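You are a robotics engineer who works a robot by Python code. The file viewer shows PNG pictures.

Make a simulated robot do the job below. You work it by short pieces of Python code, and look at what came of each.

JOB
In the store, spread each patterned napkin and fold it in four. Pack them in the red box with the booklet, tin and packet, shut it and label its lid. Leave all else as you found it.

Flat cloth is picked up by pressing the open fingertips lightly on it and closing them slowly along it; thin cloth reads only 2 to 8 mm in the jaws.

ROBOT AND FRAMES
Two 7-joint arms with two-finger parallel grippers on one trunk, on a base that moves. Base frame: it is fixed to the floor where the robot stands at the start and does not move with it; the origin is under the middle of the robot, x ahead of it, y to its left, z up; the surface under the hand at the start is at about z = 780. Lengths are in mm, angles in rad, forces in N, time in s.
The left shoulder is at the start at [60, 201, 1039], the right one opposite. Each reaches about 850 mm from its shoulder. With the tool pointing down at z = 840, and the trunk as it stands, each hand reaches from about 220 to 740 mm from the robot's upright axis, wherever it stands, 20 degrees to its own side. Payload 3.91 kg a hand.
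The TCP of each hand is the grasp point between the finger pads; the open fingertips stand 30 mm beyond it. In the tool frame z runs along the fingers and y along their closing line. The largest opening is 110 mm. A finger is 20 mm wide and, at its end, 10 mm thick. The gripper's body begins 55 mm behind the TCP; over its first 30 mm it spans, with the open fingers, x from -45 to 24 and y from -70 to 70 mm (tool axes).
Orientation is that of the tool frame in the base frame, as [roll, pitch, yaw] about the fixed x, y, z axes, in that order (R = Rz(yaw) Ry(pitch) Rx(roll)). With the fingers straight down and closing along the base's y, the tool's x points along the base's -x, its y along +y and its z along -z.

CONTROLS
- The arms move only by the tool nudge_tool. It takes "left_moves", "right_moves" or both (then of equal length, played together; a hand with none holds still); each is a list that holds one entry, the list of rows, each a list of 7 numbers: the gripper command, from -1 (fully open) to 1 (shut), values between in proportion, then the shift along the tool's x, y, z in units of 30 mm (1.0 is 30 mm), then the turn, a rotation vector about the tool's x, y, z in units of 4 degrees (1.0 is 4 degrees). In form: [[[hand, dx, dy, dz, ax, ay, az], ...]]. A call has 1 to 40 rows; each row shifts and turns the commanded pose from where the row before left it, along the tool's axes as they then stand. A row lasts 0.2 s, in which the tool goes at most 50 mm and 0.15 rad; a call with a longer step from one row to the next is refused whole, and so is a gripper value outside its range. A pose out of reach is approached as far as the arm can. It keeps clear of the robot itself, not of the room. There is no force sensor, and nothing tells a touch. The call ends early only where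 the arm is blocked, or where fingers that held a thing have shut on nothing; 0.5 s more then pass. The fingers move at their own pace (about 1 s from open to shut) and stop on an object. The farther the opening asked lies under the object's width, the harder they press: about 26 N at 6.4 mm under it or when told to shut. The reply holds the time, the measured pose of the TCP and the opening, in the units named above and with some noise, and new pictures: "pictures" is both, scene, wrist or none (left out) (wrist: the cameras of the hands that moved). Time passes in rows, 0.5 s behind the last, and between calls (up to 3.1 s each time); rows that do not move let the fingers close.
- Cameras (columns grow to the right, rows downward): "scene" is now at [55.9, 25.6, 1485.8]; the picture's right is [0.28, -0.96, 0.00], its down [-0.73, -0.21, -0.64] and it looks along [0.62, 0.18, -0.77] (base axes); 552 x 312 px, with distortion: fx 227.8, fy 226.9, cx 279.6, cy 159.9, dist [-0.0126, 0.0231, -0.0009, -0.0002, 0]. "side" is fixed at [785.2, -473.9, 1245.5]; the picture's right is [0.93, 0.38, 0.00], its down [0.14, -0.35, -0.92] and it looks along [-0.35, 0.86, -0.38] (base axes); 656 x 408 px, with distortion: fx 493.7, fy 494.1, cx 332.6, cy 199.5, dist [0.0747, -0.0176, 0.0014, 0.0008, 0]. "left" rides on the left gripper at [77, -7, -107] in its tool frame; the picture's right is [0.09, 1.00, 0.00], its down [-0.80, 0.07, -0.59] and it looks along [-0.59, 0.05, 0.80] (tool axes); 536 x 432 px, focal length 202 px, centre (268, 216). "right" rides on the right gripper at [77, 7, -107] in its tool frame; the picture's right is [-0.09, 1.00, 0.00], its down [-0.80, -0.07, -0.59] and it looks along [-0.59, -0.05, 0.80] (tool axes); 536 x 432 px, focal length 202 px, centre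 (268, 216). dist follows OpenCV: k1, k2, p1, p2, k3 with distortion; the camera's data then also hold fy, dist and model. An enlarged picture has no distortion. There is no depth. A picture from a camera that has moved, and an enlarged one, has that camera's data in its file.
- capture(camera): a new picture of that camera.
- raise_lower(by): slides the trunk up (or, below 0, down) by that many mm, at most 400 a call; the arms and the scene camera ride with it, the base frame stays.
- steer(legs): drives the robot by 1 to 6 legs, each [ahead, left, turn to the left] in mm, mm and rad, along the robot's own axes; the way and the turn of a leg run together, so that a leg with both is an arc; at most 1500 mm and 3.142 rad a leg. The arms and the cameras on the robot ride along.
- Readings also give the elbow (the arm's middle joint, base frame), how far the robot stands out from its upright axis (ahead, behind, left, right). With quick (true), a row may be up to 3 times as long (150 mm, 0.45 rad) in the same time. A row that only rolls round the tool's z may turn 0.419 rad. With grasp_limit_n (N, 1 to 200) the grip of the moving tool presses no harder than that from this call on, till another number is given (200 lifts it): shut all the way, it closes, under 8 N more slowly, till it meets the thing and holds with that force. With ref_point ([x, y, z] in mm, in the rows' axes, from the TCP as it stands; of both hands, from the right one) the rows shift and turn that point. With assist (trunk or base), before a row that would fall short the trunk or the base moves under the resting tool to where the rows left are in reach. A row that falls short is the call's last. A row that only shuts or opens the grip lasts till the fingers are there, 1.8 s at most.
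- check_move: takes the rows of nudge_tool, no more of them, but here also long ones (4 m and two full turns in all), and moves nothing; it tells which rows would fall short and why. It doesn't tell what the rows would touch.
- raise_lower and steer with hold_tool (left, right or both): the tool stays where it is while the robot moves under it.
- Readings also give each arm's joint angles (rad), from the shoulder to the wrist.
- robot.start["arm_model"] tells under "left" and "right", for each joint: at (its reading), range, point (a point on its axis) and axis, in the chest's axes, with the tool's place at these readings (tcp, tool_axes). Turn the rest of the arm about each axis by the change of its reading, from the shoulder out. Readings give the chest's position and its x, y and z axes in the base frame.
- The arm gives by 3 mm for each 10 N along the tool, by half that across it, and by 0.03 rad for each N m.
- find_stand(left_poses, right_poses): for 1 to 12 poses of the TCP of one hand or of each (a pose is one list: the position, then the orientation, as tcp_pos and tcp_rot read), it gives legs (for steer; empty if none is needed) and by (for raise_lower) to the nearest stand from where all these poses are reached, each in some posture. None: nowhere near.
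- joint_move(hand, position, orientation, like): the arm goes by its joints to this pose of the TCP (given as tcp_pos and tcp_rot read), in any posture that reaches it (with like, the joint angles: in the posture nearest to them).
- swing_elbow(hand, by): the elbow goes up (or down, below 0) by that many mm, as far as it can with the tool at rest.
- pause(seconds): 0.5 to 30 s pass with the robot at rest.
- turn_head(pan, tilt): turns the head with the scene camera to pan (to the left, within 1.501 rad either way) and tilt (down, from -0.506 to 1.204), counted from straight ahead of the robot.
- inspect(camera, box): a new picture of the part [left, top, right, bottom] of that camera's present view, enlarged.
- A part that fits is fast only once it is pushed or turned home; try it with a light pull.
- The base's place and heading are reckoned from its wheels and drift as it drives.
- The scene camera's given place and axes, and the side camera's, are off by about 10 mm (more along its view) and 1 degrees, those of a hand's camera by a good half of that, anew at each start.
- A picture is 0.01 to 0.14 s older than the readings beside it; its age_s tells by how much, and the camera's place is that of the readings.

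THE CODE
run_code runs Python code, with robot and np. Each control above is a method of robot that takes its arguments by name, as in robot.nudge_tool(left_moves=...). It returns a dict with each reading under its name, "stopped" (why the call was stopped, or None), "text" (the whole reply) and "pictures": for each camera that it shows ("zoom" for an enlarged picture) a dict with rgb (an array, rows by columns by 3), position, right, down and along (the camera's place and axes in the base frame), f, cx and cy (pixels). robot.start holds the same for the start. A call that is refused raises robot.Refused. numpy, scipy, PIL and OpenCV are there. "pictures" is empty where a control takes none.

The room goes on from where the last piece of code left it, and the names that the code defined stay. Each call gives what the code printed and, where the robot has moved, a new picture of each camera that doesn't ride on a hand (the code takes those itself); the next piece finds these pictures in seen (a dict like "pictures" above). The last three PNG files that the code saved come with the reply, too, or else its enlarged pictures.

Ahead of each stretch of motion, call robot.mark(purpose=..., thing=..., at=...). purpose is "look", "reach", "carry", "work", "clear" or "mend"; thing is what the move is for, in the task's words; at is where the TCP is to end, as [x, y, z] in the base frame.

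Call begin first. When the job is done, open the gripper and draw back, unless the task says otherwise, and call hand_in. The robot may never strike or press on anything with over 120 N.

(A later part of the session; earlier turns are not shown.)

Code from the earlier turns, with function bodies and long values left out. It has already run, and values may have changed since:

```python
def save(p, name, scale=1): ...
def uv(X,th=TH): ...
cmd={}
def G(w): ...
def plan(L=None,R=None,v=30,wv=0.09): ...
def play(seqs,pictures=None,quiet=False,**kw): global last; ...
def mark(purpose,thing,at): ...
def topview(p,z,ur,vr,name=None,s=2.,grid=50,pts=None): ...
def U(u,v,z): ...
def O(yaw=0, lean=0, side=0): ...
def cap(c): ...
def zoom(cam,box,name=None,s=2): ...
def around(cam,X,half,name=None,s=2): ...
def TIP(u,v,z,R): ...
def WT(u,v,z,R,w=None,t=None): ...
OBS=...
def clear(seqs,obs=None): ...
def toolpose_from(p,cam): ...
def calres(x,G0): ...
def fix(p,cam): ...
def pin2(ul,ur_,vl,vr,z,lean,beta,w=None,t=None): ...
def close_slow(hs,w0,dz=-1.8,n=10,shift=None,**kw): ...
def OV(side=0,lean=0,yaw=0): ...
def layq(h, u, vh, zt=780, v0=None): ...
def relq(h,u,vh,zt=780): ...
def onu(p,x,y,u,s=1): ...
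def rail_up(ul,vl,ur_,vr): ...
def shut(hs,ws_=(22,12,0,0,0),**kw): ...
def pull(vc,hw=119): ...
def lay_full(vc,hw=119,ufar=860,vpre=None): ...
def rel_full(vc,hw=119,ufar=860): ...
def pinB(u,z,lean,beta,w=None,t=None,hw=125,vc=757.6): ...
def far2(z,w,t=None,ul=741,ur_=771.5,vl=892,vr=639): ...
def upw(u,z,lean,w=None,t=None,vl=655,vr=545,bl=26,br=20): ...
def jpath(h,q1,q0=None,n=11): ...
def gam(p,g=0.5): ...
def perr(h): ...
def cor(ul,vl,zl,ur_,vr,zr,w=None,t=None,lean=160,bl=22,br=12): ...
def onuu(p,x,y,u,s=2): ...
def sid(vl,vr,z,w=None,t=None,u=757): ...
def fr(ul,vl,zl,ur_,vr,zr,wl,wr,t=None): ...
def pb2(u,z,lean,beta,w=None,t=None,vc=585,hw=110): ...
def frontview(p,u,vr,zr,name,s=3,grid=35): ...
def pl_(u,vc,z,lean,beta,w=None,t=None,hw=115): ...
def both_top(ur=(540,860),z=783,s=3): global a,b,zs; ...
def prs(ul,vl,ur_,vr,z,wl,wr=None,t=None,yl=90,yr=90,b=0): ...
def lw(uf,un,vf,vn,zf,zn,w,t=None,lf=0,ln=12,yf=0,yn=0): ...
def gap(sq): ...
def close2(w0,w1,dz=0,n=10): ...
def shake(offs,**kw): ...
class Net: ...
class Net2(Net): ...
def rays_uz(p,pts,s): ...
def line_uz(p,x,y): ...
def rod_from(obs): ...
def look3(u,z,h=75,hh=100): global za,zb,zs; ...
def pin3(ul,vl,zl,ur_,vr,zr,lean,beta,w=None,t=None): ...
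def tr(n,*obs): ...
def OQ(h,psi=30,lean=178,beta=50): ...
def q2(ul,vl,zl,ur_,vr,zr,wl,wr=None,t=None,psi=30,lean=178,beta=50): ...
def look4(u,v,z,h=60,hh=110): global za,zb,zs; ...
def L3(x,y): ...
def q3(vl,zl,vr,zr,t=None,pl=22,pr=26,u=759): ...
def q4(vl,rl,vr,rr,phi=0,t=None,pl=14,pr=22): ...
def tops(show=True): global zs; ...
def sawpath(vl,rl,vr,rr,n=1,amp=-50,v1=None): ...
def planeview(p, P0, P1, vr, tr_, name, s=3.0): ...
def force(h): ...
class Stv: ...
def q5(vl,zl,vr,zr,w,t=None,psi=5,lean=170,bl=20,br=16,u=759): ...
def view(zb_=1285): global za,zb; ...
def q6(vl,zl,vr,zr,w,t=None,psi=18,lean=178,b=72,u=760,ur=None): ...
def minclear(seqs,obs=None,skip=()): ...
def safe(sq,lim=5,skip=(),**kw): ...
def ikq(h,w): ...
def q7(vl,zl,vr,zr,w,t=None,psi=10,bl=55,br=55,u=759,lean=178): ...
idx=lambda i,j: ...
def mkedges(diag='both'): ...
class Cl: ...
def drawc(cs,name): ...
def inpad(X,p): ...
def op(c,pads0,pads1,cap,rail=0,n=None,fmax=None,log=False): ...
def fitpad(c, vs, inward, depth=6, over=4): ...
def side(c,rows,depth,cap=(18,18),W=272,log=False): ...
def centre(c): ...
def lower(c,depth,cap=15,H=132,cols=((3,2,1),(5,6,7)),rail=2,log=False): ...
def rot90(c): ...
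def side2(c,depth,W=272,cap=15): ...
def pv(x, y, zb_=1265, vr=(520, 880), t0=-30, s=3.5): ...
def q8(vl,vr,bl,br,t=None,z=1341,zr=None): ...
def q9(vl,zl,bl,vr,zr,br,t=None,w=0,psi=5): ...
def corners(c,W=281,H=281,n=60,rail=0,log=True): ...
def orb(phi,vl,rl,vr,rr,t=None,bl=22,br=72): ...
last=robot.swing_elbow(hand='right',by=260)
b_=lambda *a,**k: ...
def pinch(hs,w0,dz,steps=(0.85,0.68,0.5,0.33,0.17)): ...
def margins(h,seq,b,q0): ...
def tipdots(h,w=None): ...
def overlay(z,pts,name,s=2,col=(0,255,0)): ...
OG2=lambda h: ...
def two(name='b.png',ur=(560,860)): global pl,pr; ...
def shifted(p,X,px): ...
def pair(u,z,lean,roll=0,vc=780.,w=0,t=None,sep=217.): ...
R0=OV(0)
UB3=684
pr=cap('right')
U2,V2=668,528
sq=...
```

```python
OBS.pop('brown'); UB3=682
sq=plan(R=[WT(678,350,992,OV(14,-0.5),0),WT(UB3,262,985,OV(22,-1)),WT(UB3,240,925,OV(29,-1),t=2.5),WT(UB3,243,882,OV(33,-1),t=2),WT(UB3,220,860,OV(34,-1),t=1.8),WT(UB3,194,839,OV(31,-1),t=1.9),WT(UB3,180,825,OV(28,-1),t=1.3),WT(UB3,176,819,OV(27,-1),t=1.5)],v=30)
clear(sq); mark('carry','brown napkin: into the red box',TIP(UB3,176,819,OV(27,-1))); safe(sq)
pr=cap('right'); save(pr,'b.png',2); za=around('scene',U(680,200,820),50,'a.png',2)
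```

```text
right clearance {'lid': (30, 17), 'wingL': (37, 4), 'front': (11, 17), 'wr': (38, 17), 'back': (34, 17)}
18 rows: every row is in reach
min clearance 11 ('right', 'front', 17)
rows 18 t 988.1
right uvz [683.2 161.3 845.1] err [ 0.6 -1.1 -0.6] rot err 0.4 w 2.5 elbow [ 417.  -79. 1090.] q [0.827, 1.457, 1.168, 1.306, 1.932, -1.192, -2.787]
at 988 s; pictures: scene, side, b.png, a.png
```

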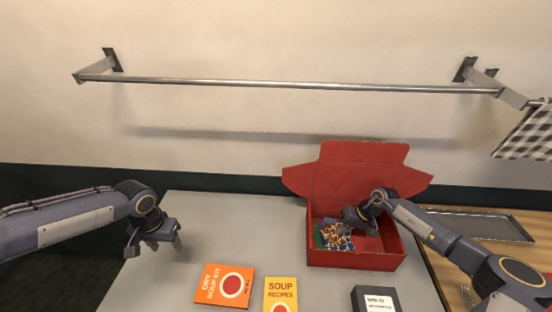

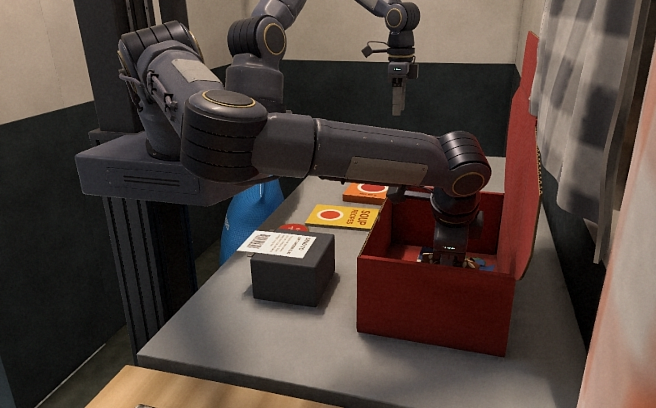

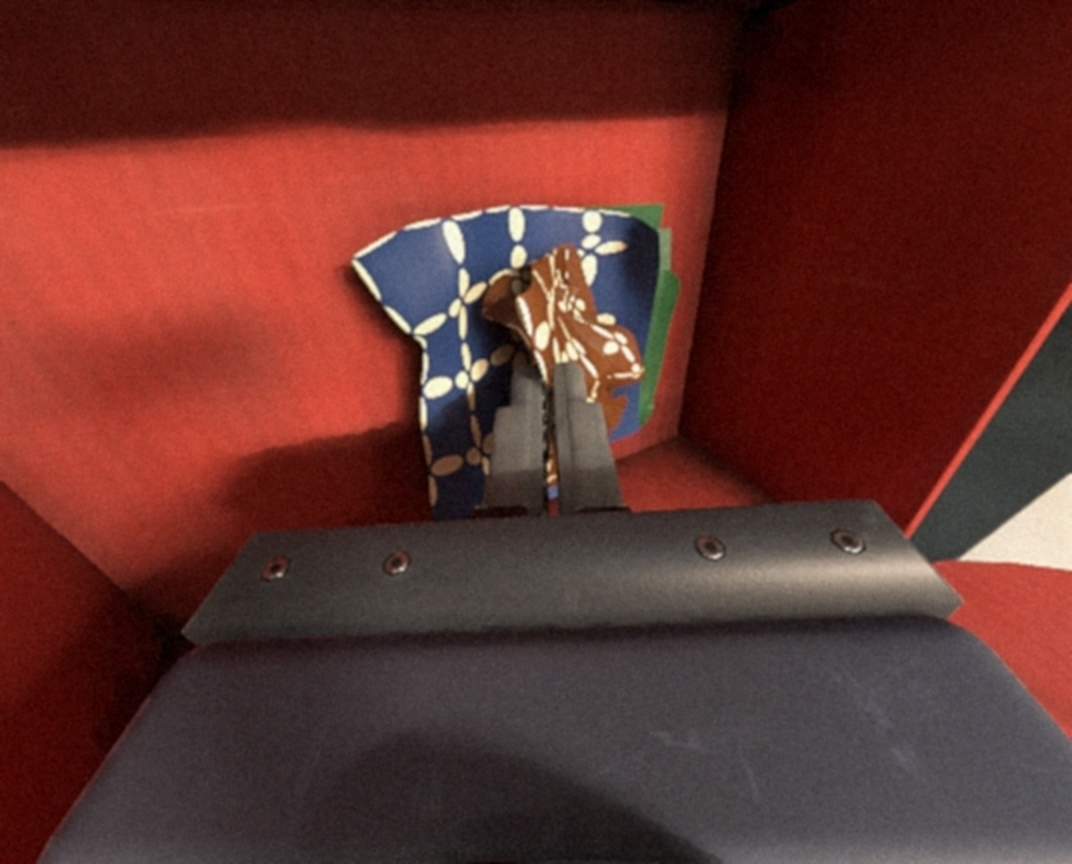

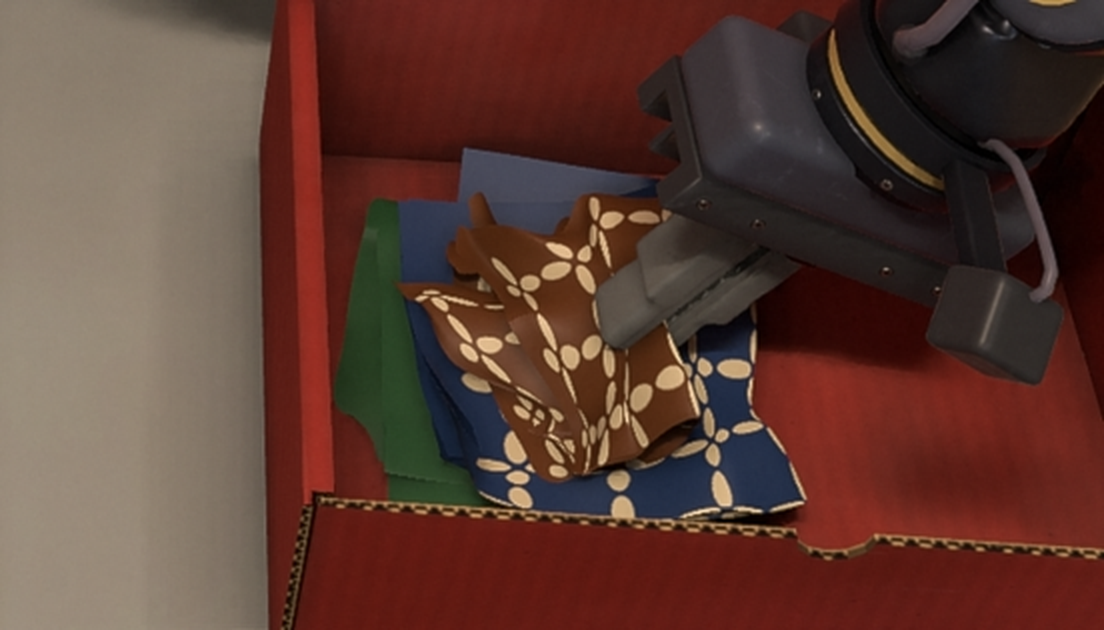

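```python
OBS['disp']=([350,45,780],[502,172,860])
sq=plan(R=[WT(UB3,169,824,OV(23,-1),30,t=3),WT(UB3,152,832,OV(15,-1),40,t=2),WT(UB3,146,880,OV(7,-1),46),WT(668,170,948,OV(3),70),WT(560,290,955,OV(0),105),WT(470,372,900,OV(0),110),WT(452,386,850,OV(0),110,t=2)],v=36)
clear(sq); mark('clear','brown napkin',TIP(452,386,850,OV(0))); safe(sq)
za=around('scene',U(680,170,820),60,'a.png',2); pr=cap('right'); topview(pr,789,(330,570),(200,520),'b.png',3.5,grid=20); zs=around('side',U(450,386,800),80,'c.png',2)
```

```text
right clearance {'lid': (30, 5), 'front': (12, 0), 'wr': (38, 0), 'back': (34, 0)}
19 rows: every row is in reach
min clearance 12 ('right', 'front', 0)
rows 19 t 992.7
right uvz [451.6 385.8 879.5] err [-0.4 -0.2 -0.5] rot err 0.1 w 107.5 elbow [ 517.  101. 1196.] q [0.126, 1.344, 0.897, 2.039, 1.581, -1.21, -1.337]
at 993 s; pictures: scene, side, a.png, b.png, c.png
```

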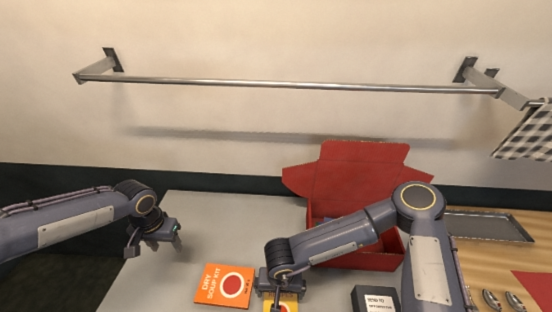

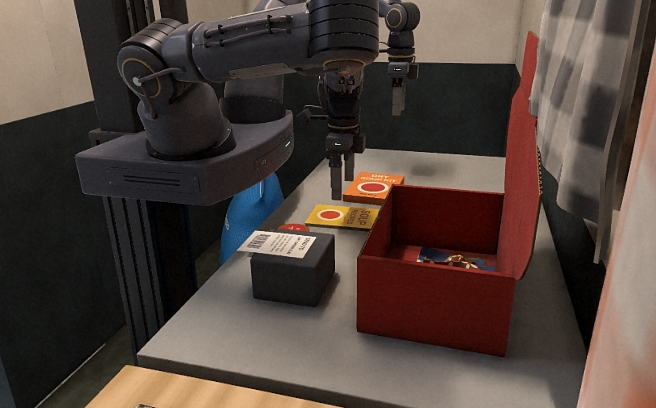

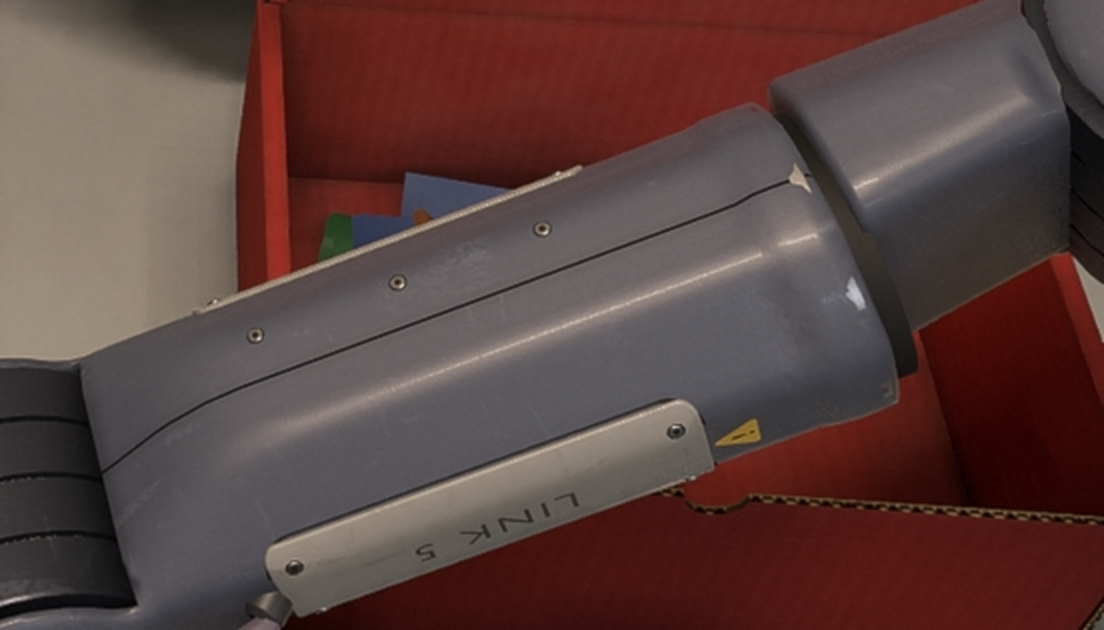

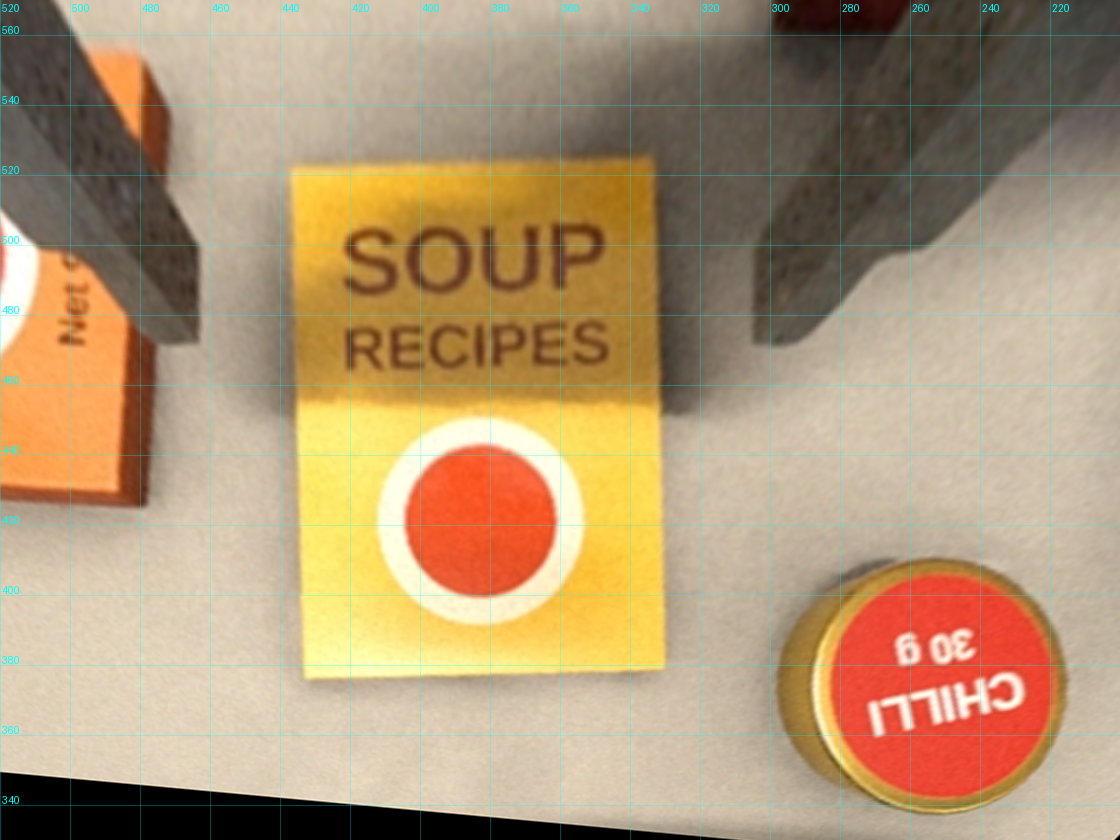

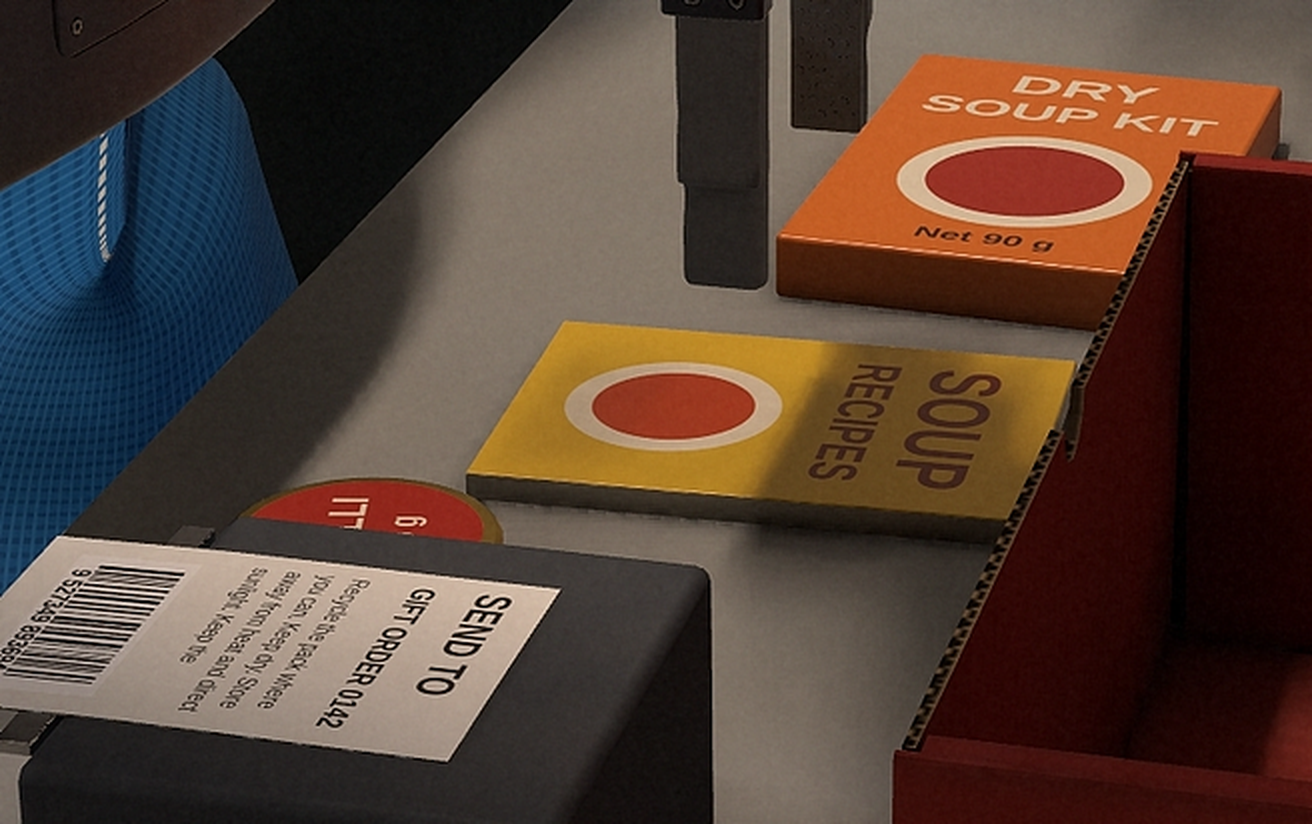

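```python
RB=O(1.4,0,0); UBk,VBk=450.6,383.4
print(uv(RB.apply([0,1000,0])))
sq=plan(R=[WT(UBk,VBk,815,RB,110),WT(UBk,VBk,794,RB,110,t=2)],v=22)
mark('reach','booklet',TIP(UBk,VBk,783,RB)); safe(sq)
pr=cap('right'); zr=zoom('right',[148,40,388,240],'a.png',2); topview(pr,789,(400,520),(300,470),'b.png',6,grid=10)
```

```text
[-24.4 999.7   0. ]
4 rows: every row is in reach
min clearance 79 ('right', 'packet', 3)
rows 4 t 993.8
right uvz [450.4 383.8 823.5] err [-0.2  0.4 -0.5] rot err 0.3 w 107.5 elbow [ 523.  109. 1158.] q [0.141, 1.461, 0.782, 1.995, 1.433, -1.15, -1.33]
at 994 s; pictures: scene, side, a.png, b.png
```

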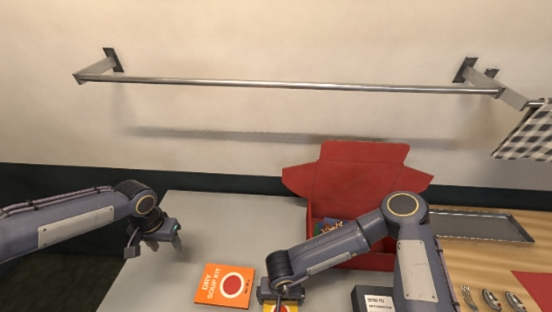

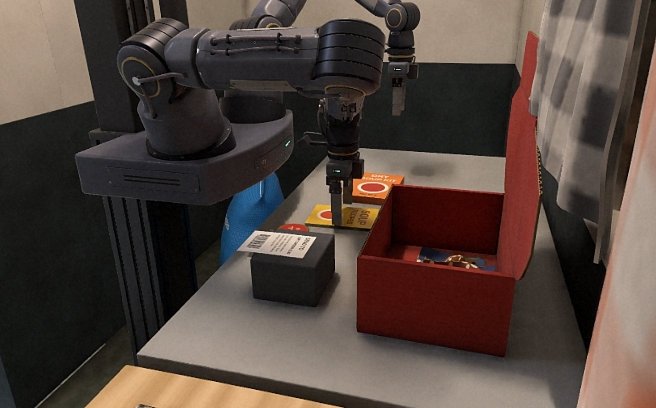

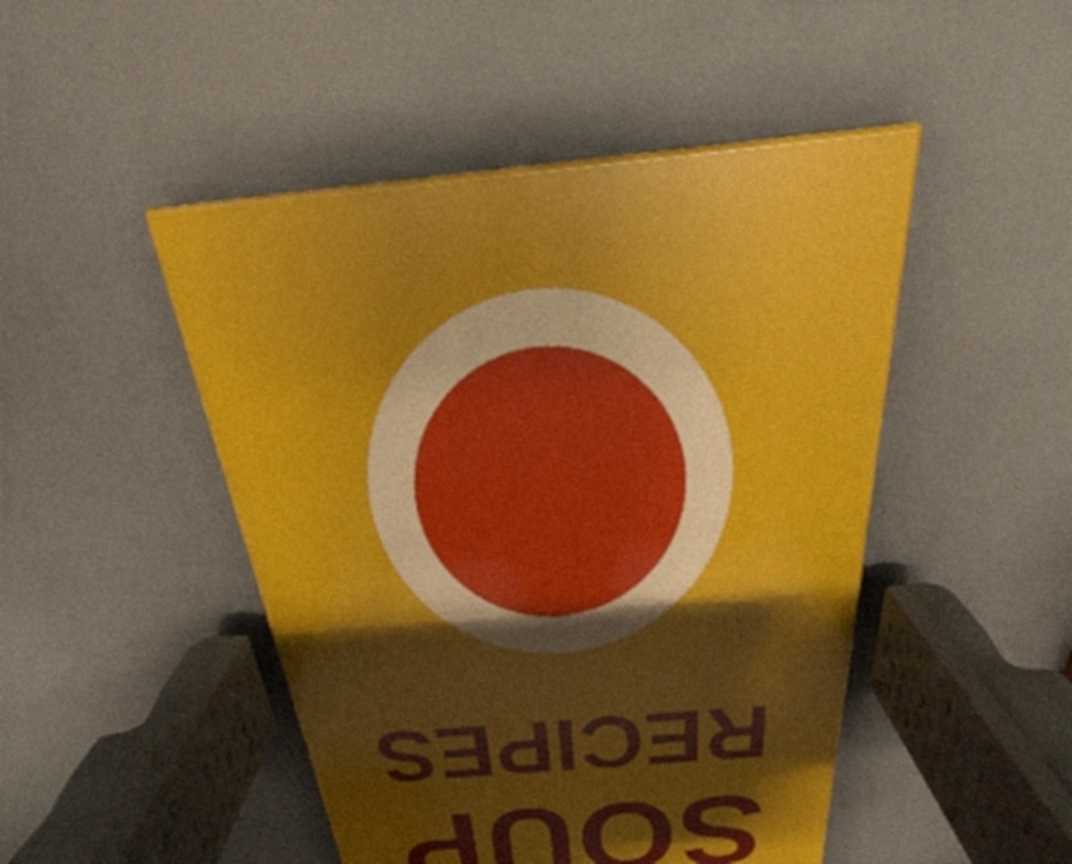

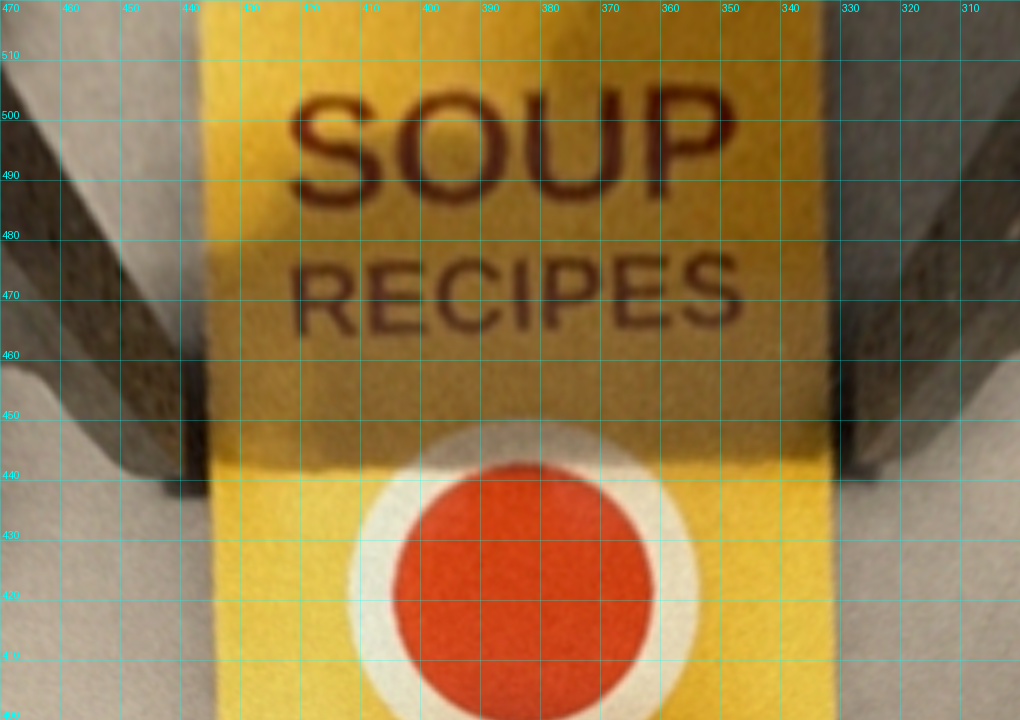

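```python
sq={'right':[(TIP(UBk,VBk,z,RB),RB,G(110)) for z in (786,782.2)]}
play(sq,quiet=True)
play({'right':[(cmd['right'][0],RB,G(0))]},grasp_limit_n=10)
w=last['right_grip_width']
if 95<w<106:
    mark('carry','booklet: into the red box',TIP(680,200,830,R0))
    sq=plan(R=[WT(UBk,VBk,800,RB,0,t=1.5),WT(UBk+10,VBk-12,880,RB,0),WT(500,335,950,O(1,0,0),0,t=2)],v=28); safe(sq)
zs=around('side',U(490,335,950),90,'c.png',2); za=around('scene',U(680,170,820),60,'a.png',2); pr=cap('right'); save(pr,'b.png',2)
```

```text
rows 1 t 995.5
right uvz [451.  382.8 812.4] err [ 0.4 -0.6  0.2] rot err 0.3 w 104.7 elbow [ 524.  108. 1151.] q [0.15, 1.48, 0.757, 1.984, 1.405, -1.127, -1.33]
8 rows: every row is in reach
min clearance 76 ('right', 'packet', 0)
rows 8 t 997.7
right uvz [500.2 334.6 980.4] err [ 0.2 -0.4  0.4] rot err 0.4 w 104.7 elbow [ 476.   29. 1254.] q [0.302, 1.093, 1.127, 1.998, 1.861, -1.347, -1.669]
at 998 s; pictures: scene, side, c.png, a.png, b.png
```

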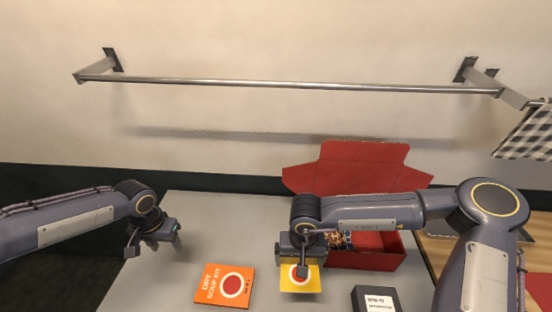

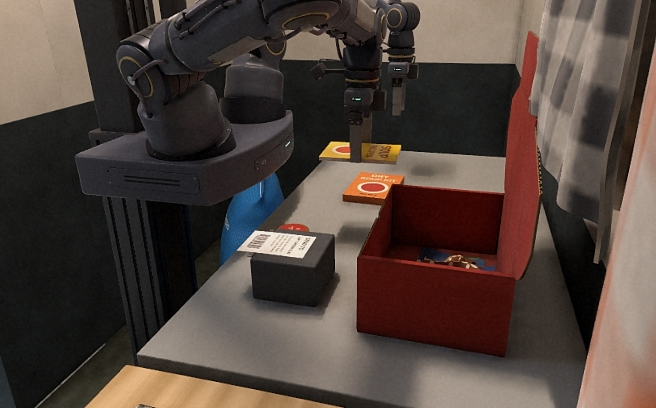

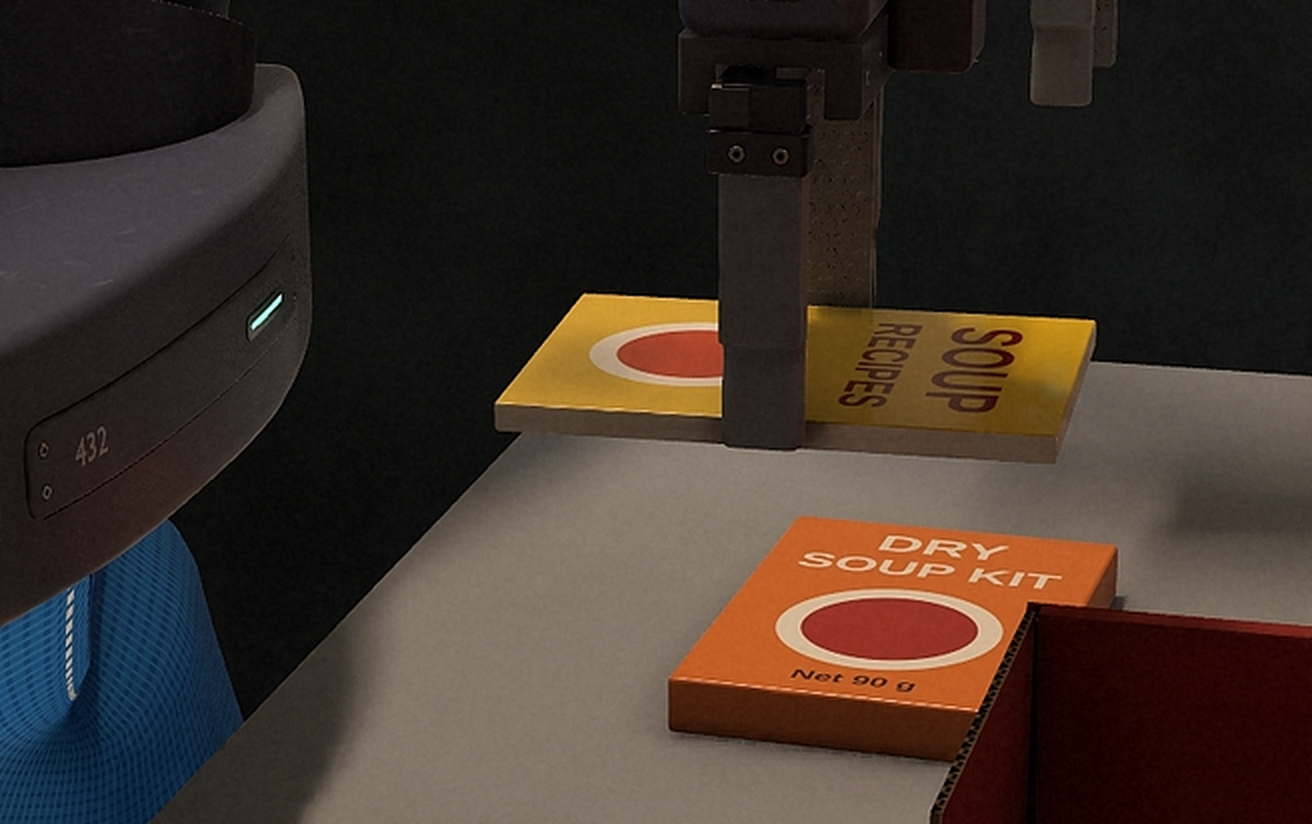

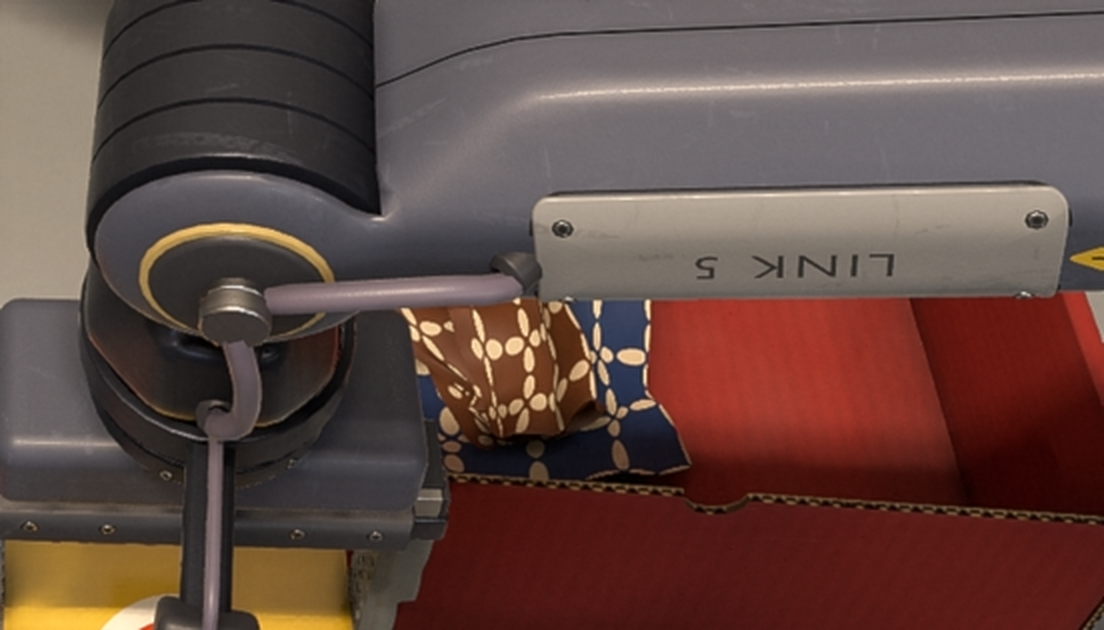

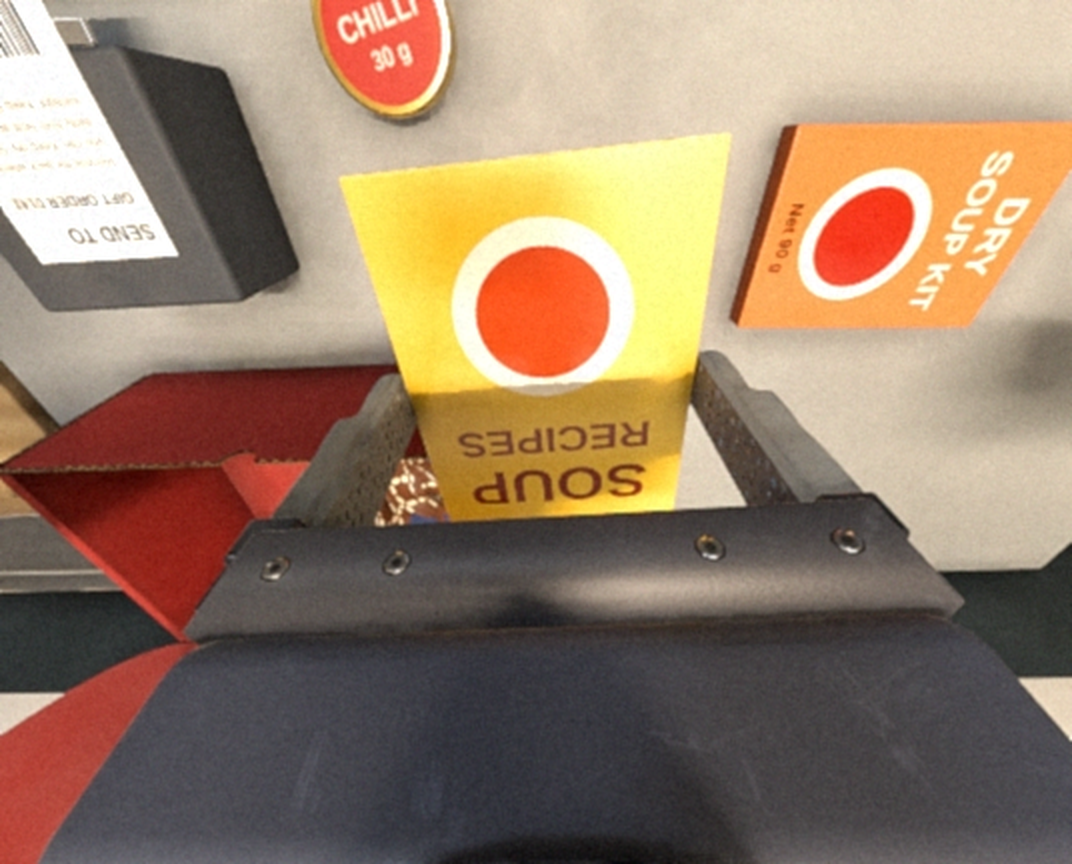

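```python
RB2=O(-1,0,0)
sq=plan(R=[WT(600,245,968,O(0,0,0),0),WT(674,207,945,RB2),WT(680,206,880,RB2,t=3),WT(680,203,840,RB2,t=2.5),WT(680,196,816,RB2,t=3)],v=30)
clear(sq); mark('carry','booklet: into the red box',TIP(680,196,816,RB2)); safe(sq)
zs=around('side',U(670,200,850),90,'c.png',2); za=around('scene',U(680,170,820),60,'a.png',2); pr=cap('right'); save(pr,'b.png',2)
```

```text
right clearance {'lid': (36, 10), 'front': (26, 15), 'wl': (14, 13), 'back': (38, 15)}
16 rows: every row is in reach
min clearance 14 ('right', 'wl', 13)
rows 16 t 1001.1
right uvz [680.4 195.5 845.2] err [ 0.4 -0.5 -0.8] rot err 0.3 w 104.7 elbow [ 473.  -18. 1151.] q [0.538, 1.347, 0.937, 1.407, 1.667, -1.246, -2.327]
at 1002 s; pictures: scene, side, c.png, a.png, b.png
```

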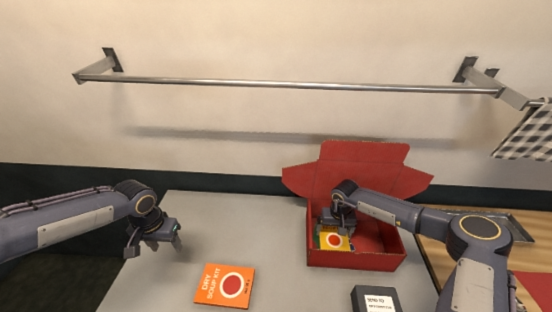

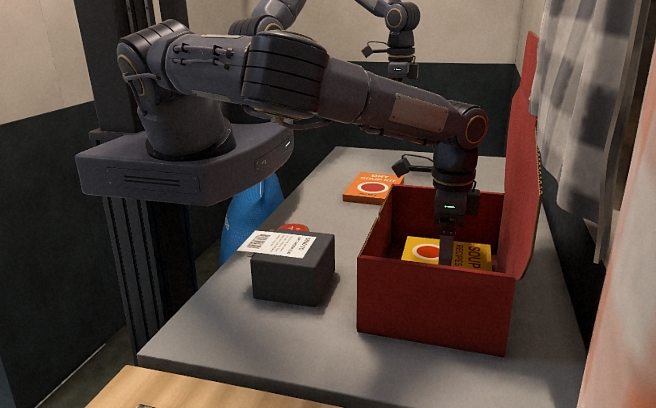

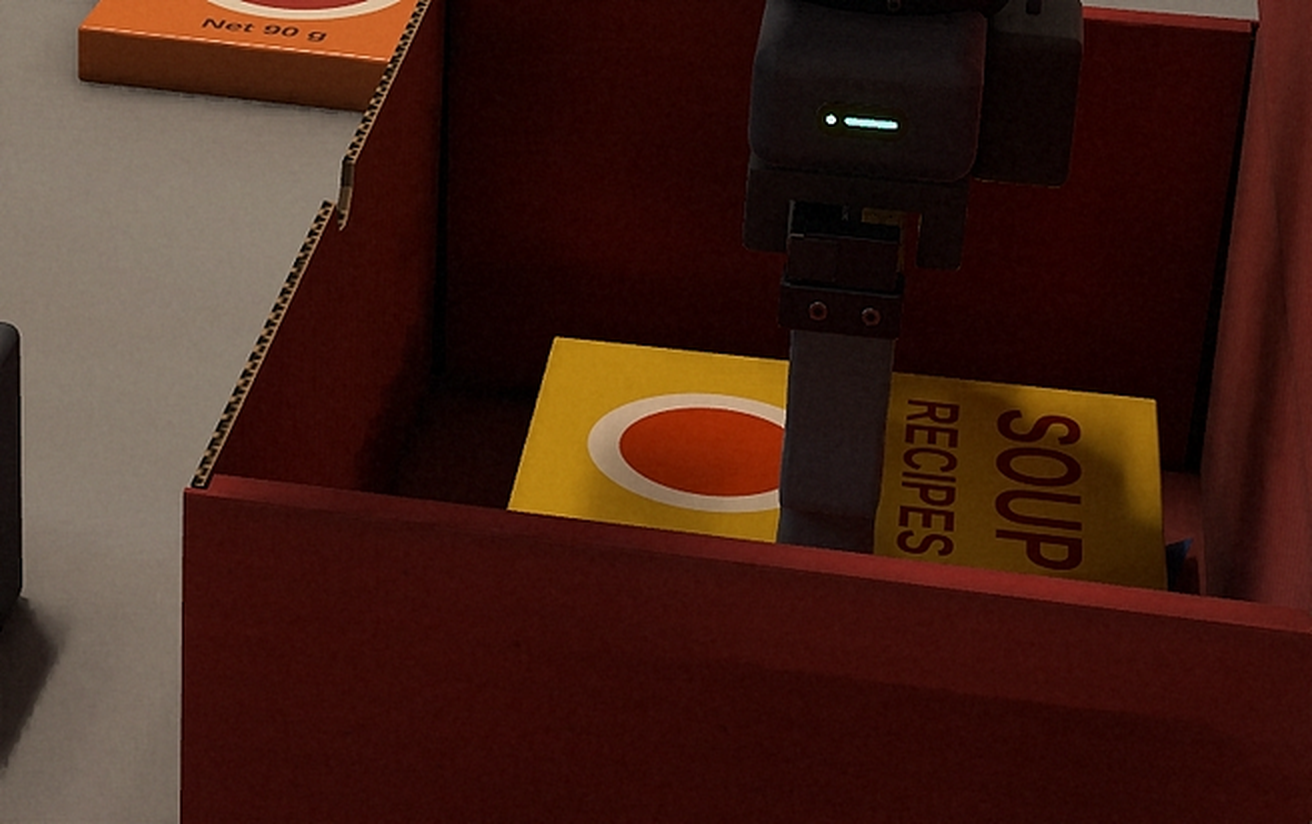

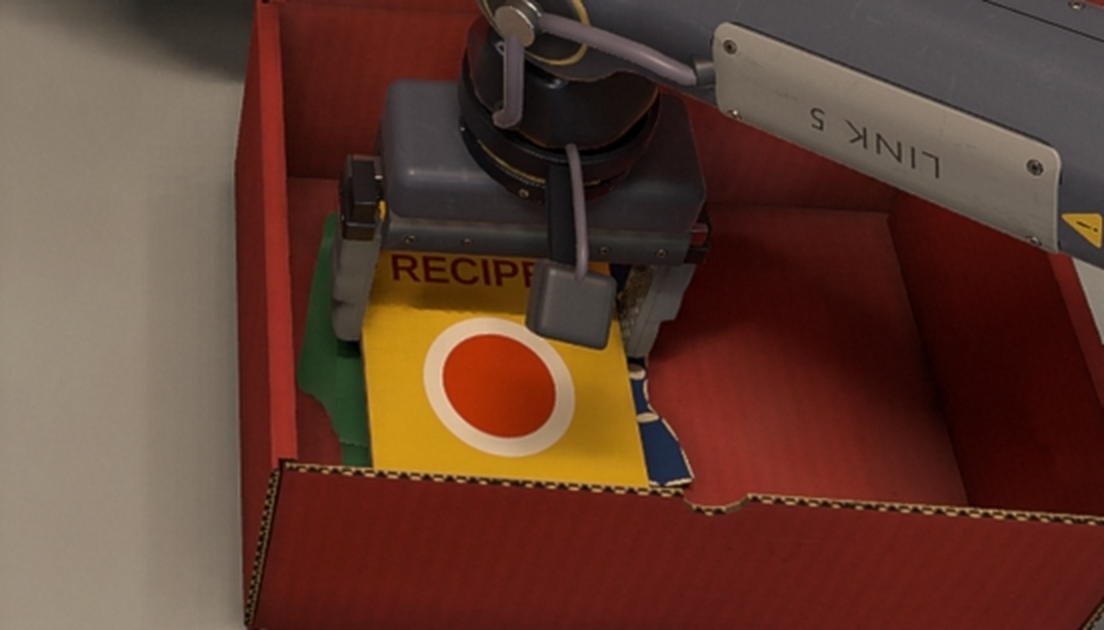

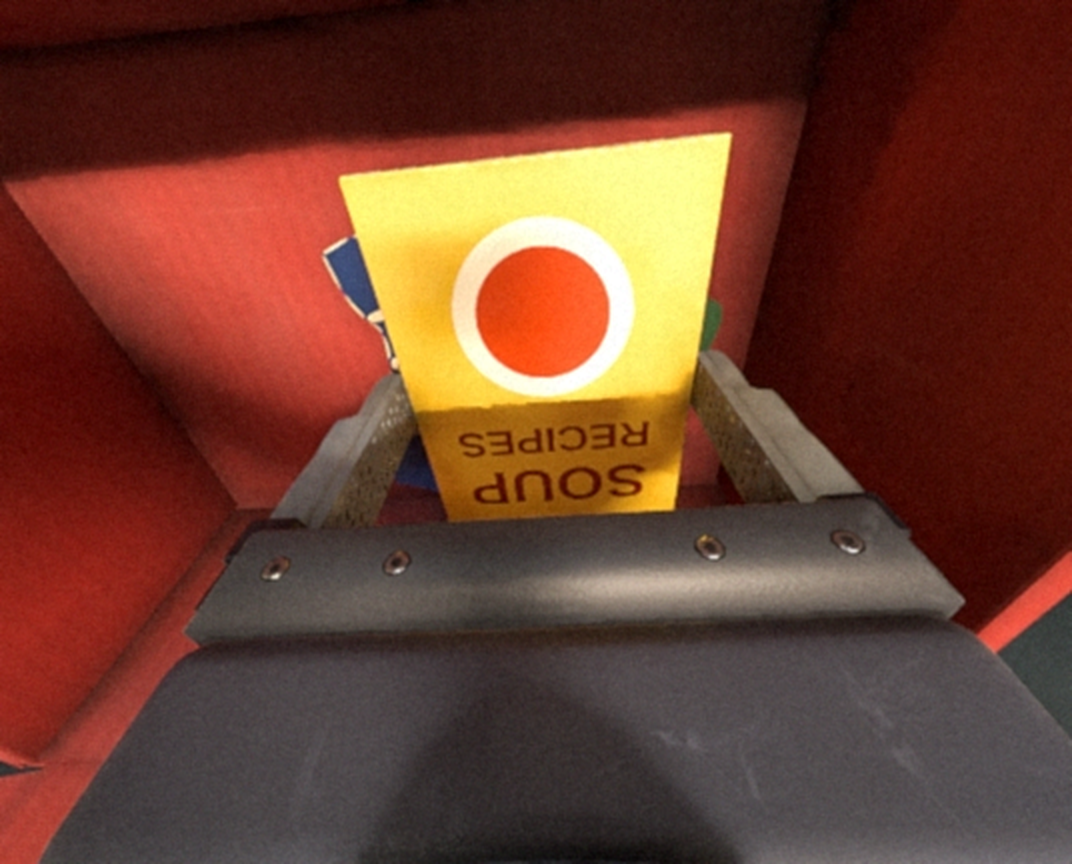

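```python
play({'right':[(TIP(680,195,z,RB2),RB2,G(0)) for z in (811,807.5)]},quiet=True)
play({'right':[(cmd['right'][0],RB2,G(110))]},quiet=True)
OBS['disp']=([350,45,780],[502,172,860])
sq=plan(R=[WT(680,195,850,RB2,110,t=2),WT(672,198,945,RB2,104),WT(540,235,958,O(0,0,0),96),WT(410,260,905,R0,90),WT(378,262,850,R0,88,t=2)],v=36)
clear(sq); mark('clear','booklet',TIP(378,262,850,R0)); safe(sq)
zs=around('side',U(670,200,850),90,'c.png',2); za=around('scene',U(680,170,820),60,'a.png',2); pr=cap('right'); topview(pr,805,(310,450),(170,350),'b.png',6,grid=10)
```

```text
right clearance {'lid': (36, 0), 'front': (31, 0), 'wl': (20, 0), 'back': (38, 0)}
15 rows: every row is in reach
min clearance 20 ('right', 'wl', 0)
rows 15 t 1007.4
right uvz [379.1 261.3 879.1] err [ 1.1 -0.7 -0.9] rot err 0.1 w 87.9 elbow [ 469.  -11. 1205.] q [0.476, 1.192, 0.867, 2.473, 1.389, -1.176, -1.246]
at 1007 s; pictures: scene, side, c.png, a.png, b.png
```

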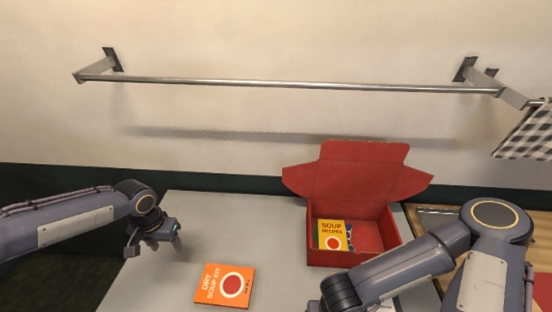

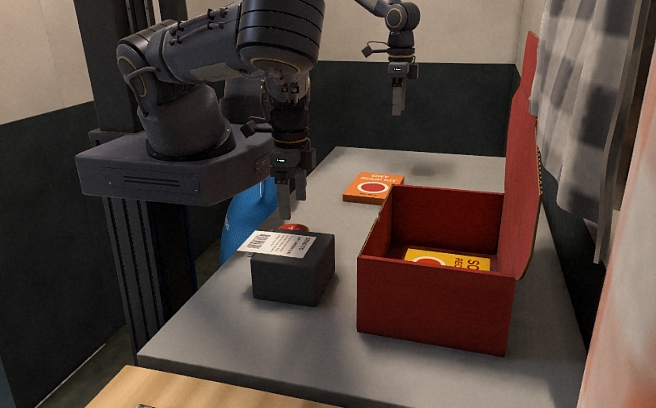

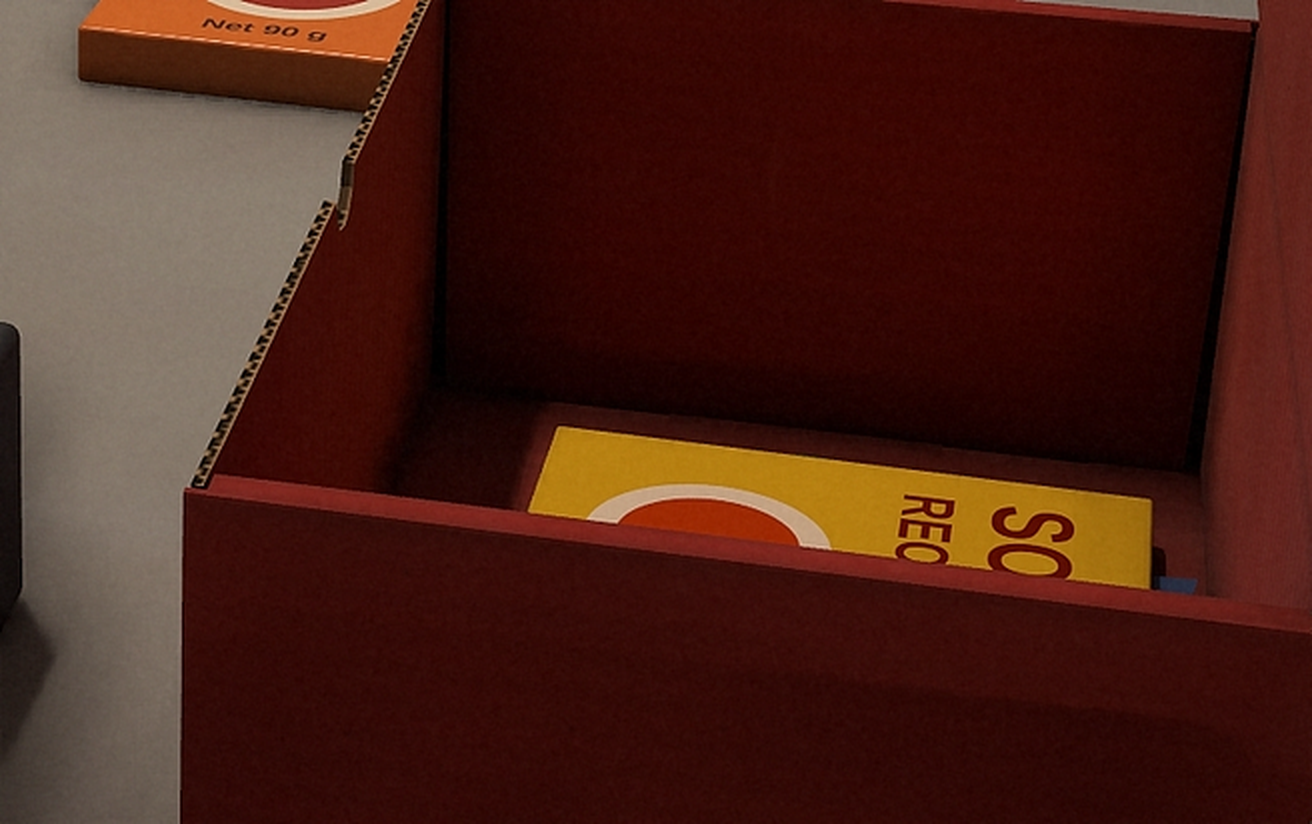

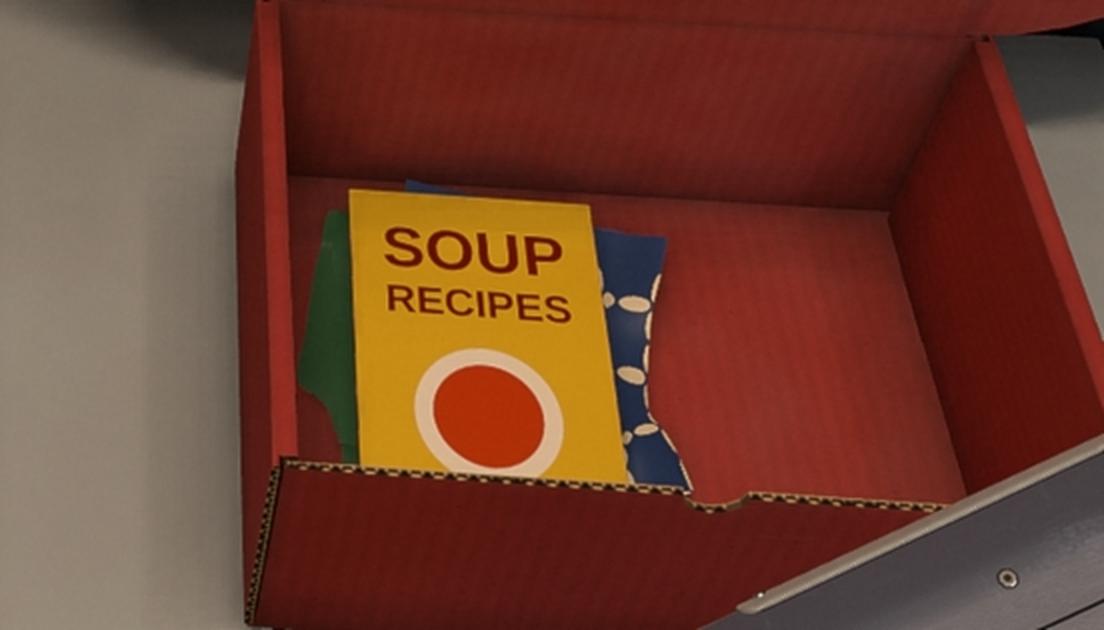

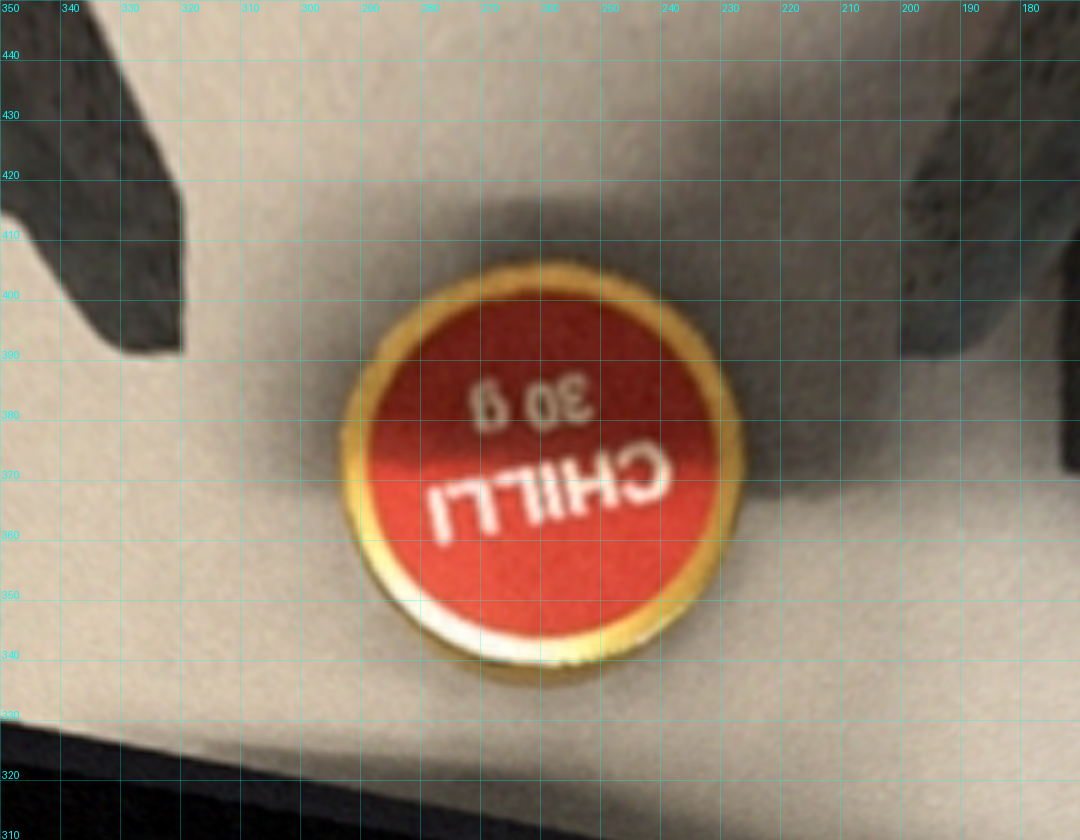

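```python
sq=plan(R=[WT(373.5,259.5,815,R0,86),WT(373,259.5,786,R0,82,t=2)],v=24)
mark('reach','tin',TIP(373,259.5,786,R0)); safe(sq,quiet=True)
play({'right':[(cmd['right'][0],R0,G(0))]},grasp_limit_n=12)
w=last['right_grip_width']; assert 58<w<72
RT=O(-91,0,0)
sq=plan(R=[WT(375,260,815,R0,0,t=1.5),WT(420,250,915,O(-18,0,0)),WT(540,180,962,O(-55,0,0)),WT(650,98,955,O(-86,0,0)),WT(668,82,890,RT,t=2.5),WT(668,80,820,RT,t=2.5),WT(668,80,797,RT,t=2)],v=34,wv=0.13)
clear(sq); mark('carry','tin: into the red box',TIP(668,80,789,RT)); safe(sq)
za=around('scene',U(680,120,820),60,'a.png',2); pr=cap('right'); save(pr,'b.png',2)
```

```text
4 rows: right hand would fall short: row 1, 2, 3, 4 (row 1: the arm would meet the robot's body; short by 7.0 mm and 0.0 rad; the last pose is in reach with the trunk moved by -100.0 mm; with assist the robot looks for a place from which the rows are in reach)
min clearance 21 ('right', 'disp', 3)
Traceback (most recent call last):
  File "code357", line 2, in <module>
    mark('reach','tin',TIP(373,259.5,786,R0)); safe(sq,quiet=True)
                                               ~~~~^^^^^^^^^^^^^^^
  File "code217", line 13, in safe
    assert 'every row' in t and m[0]>=lim, 'not played'
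           ^^^^^^^^^^^^^^^^^^^^^^^^^^^^^^
AssertionError: not played
at 1007 s; pictures: scene, side
```

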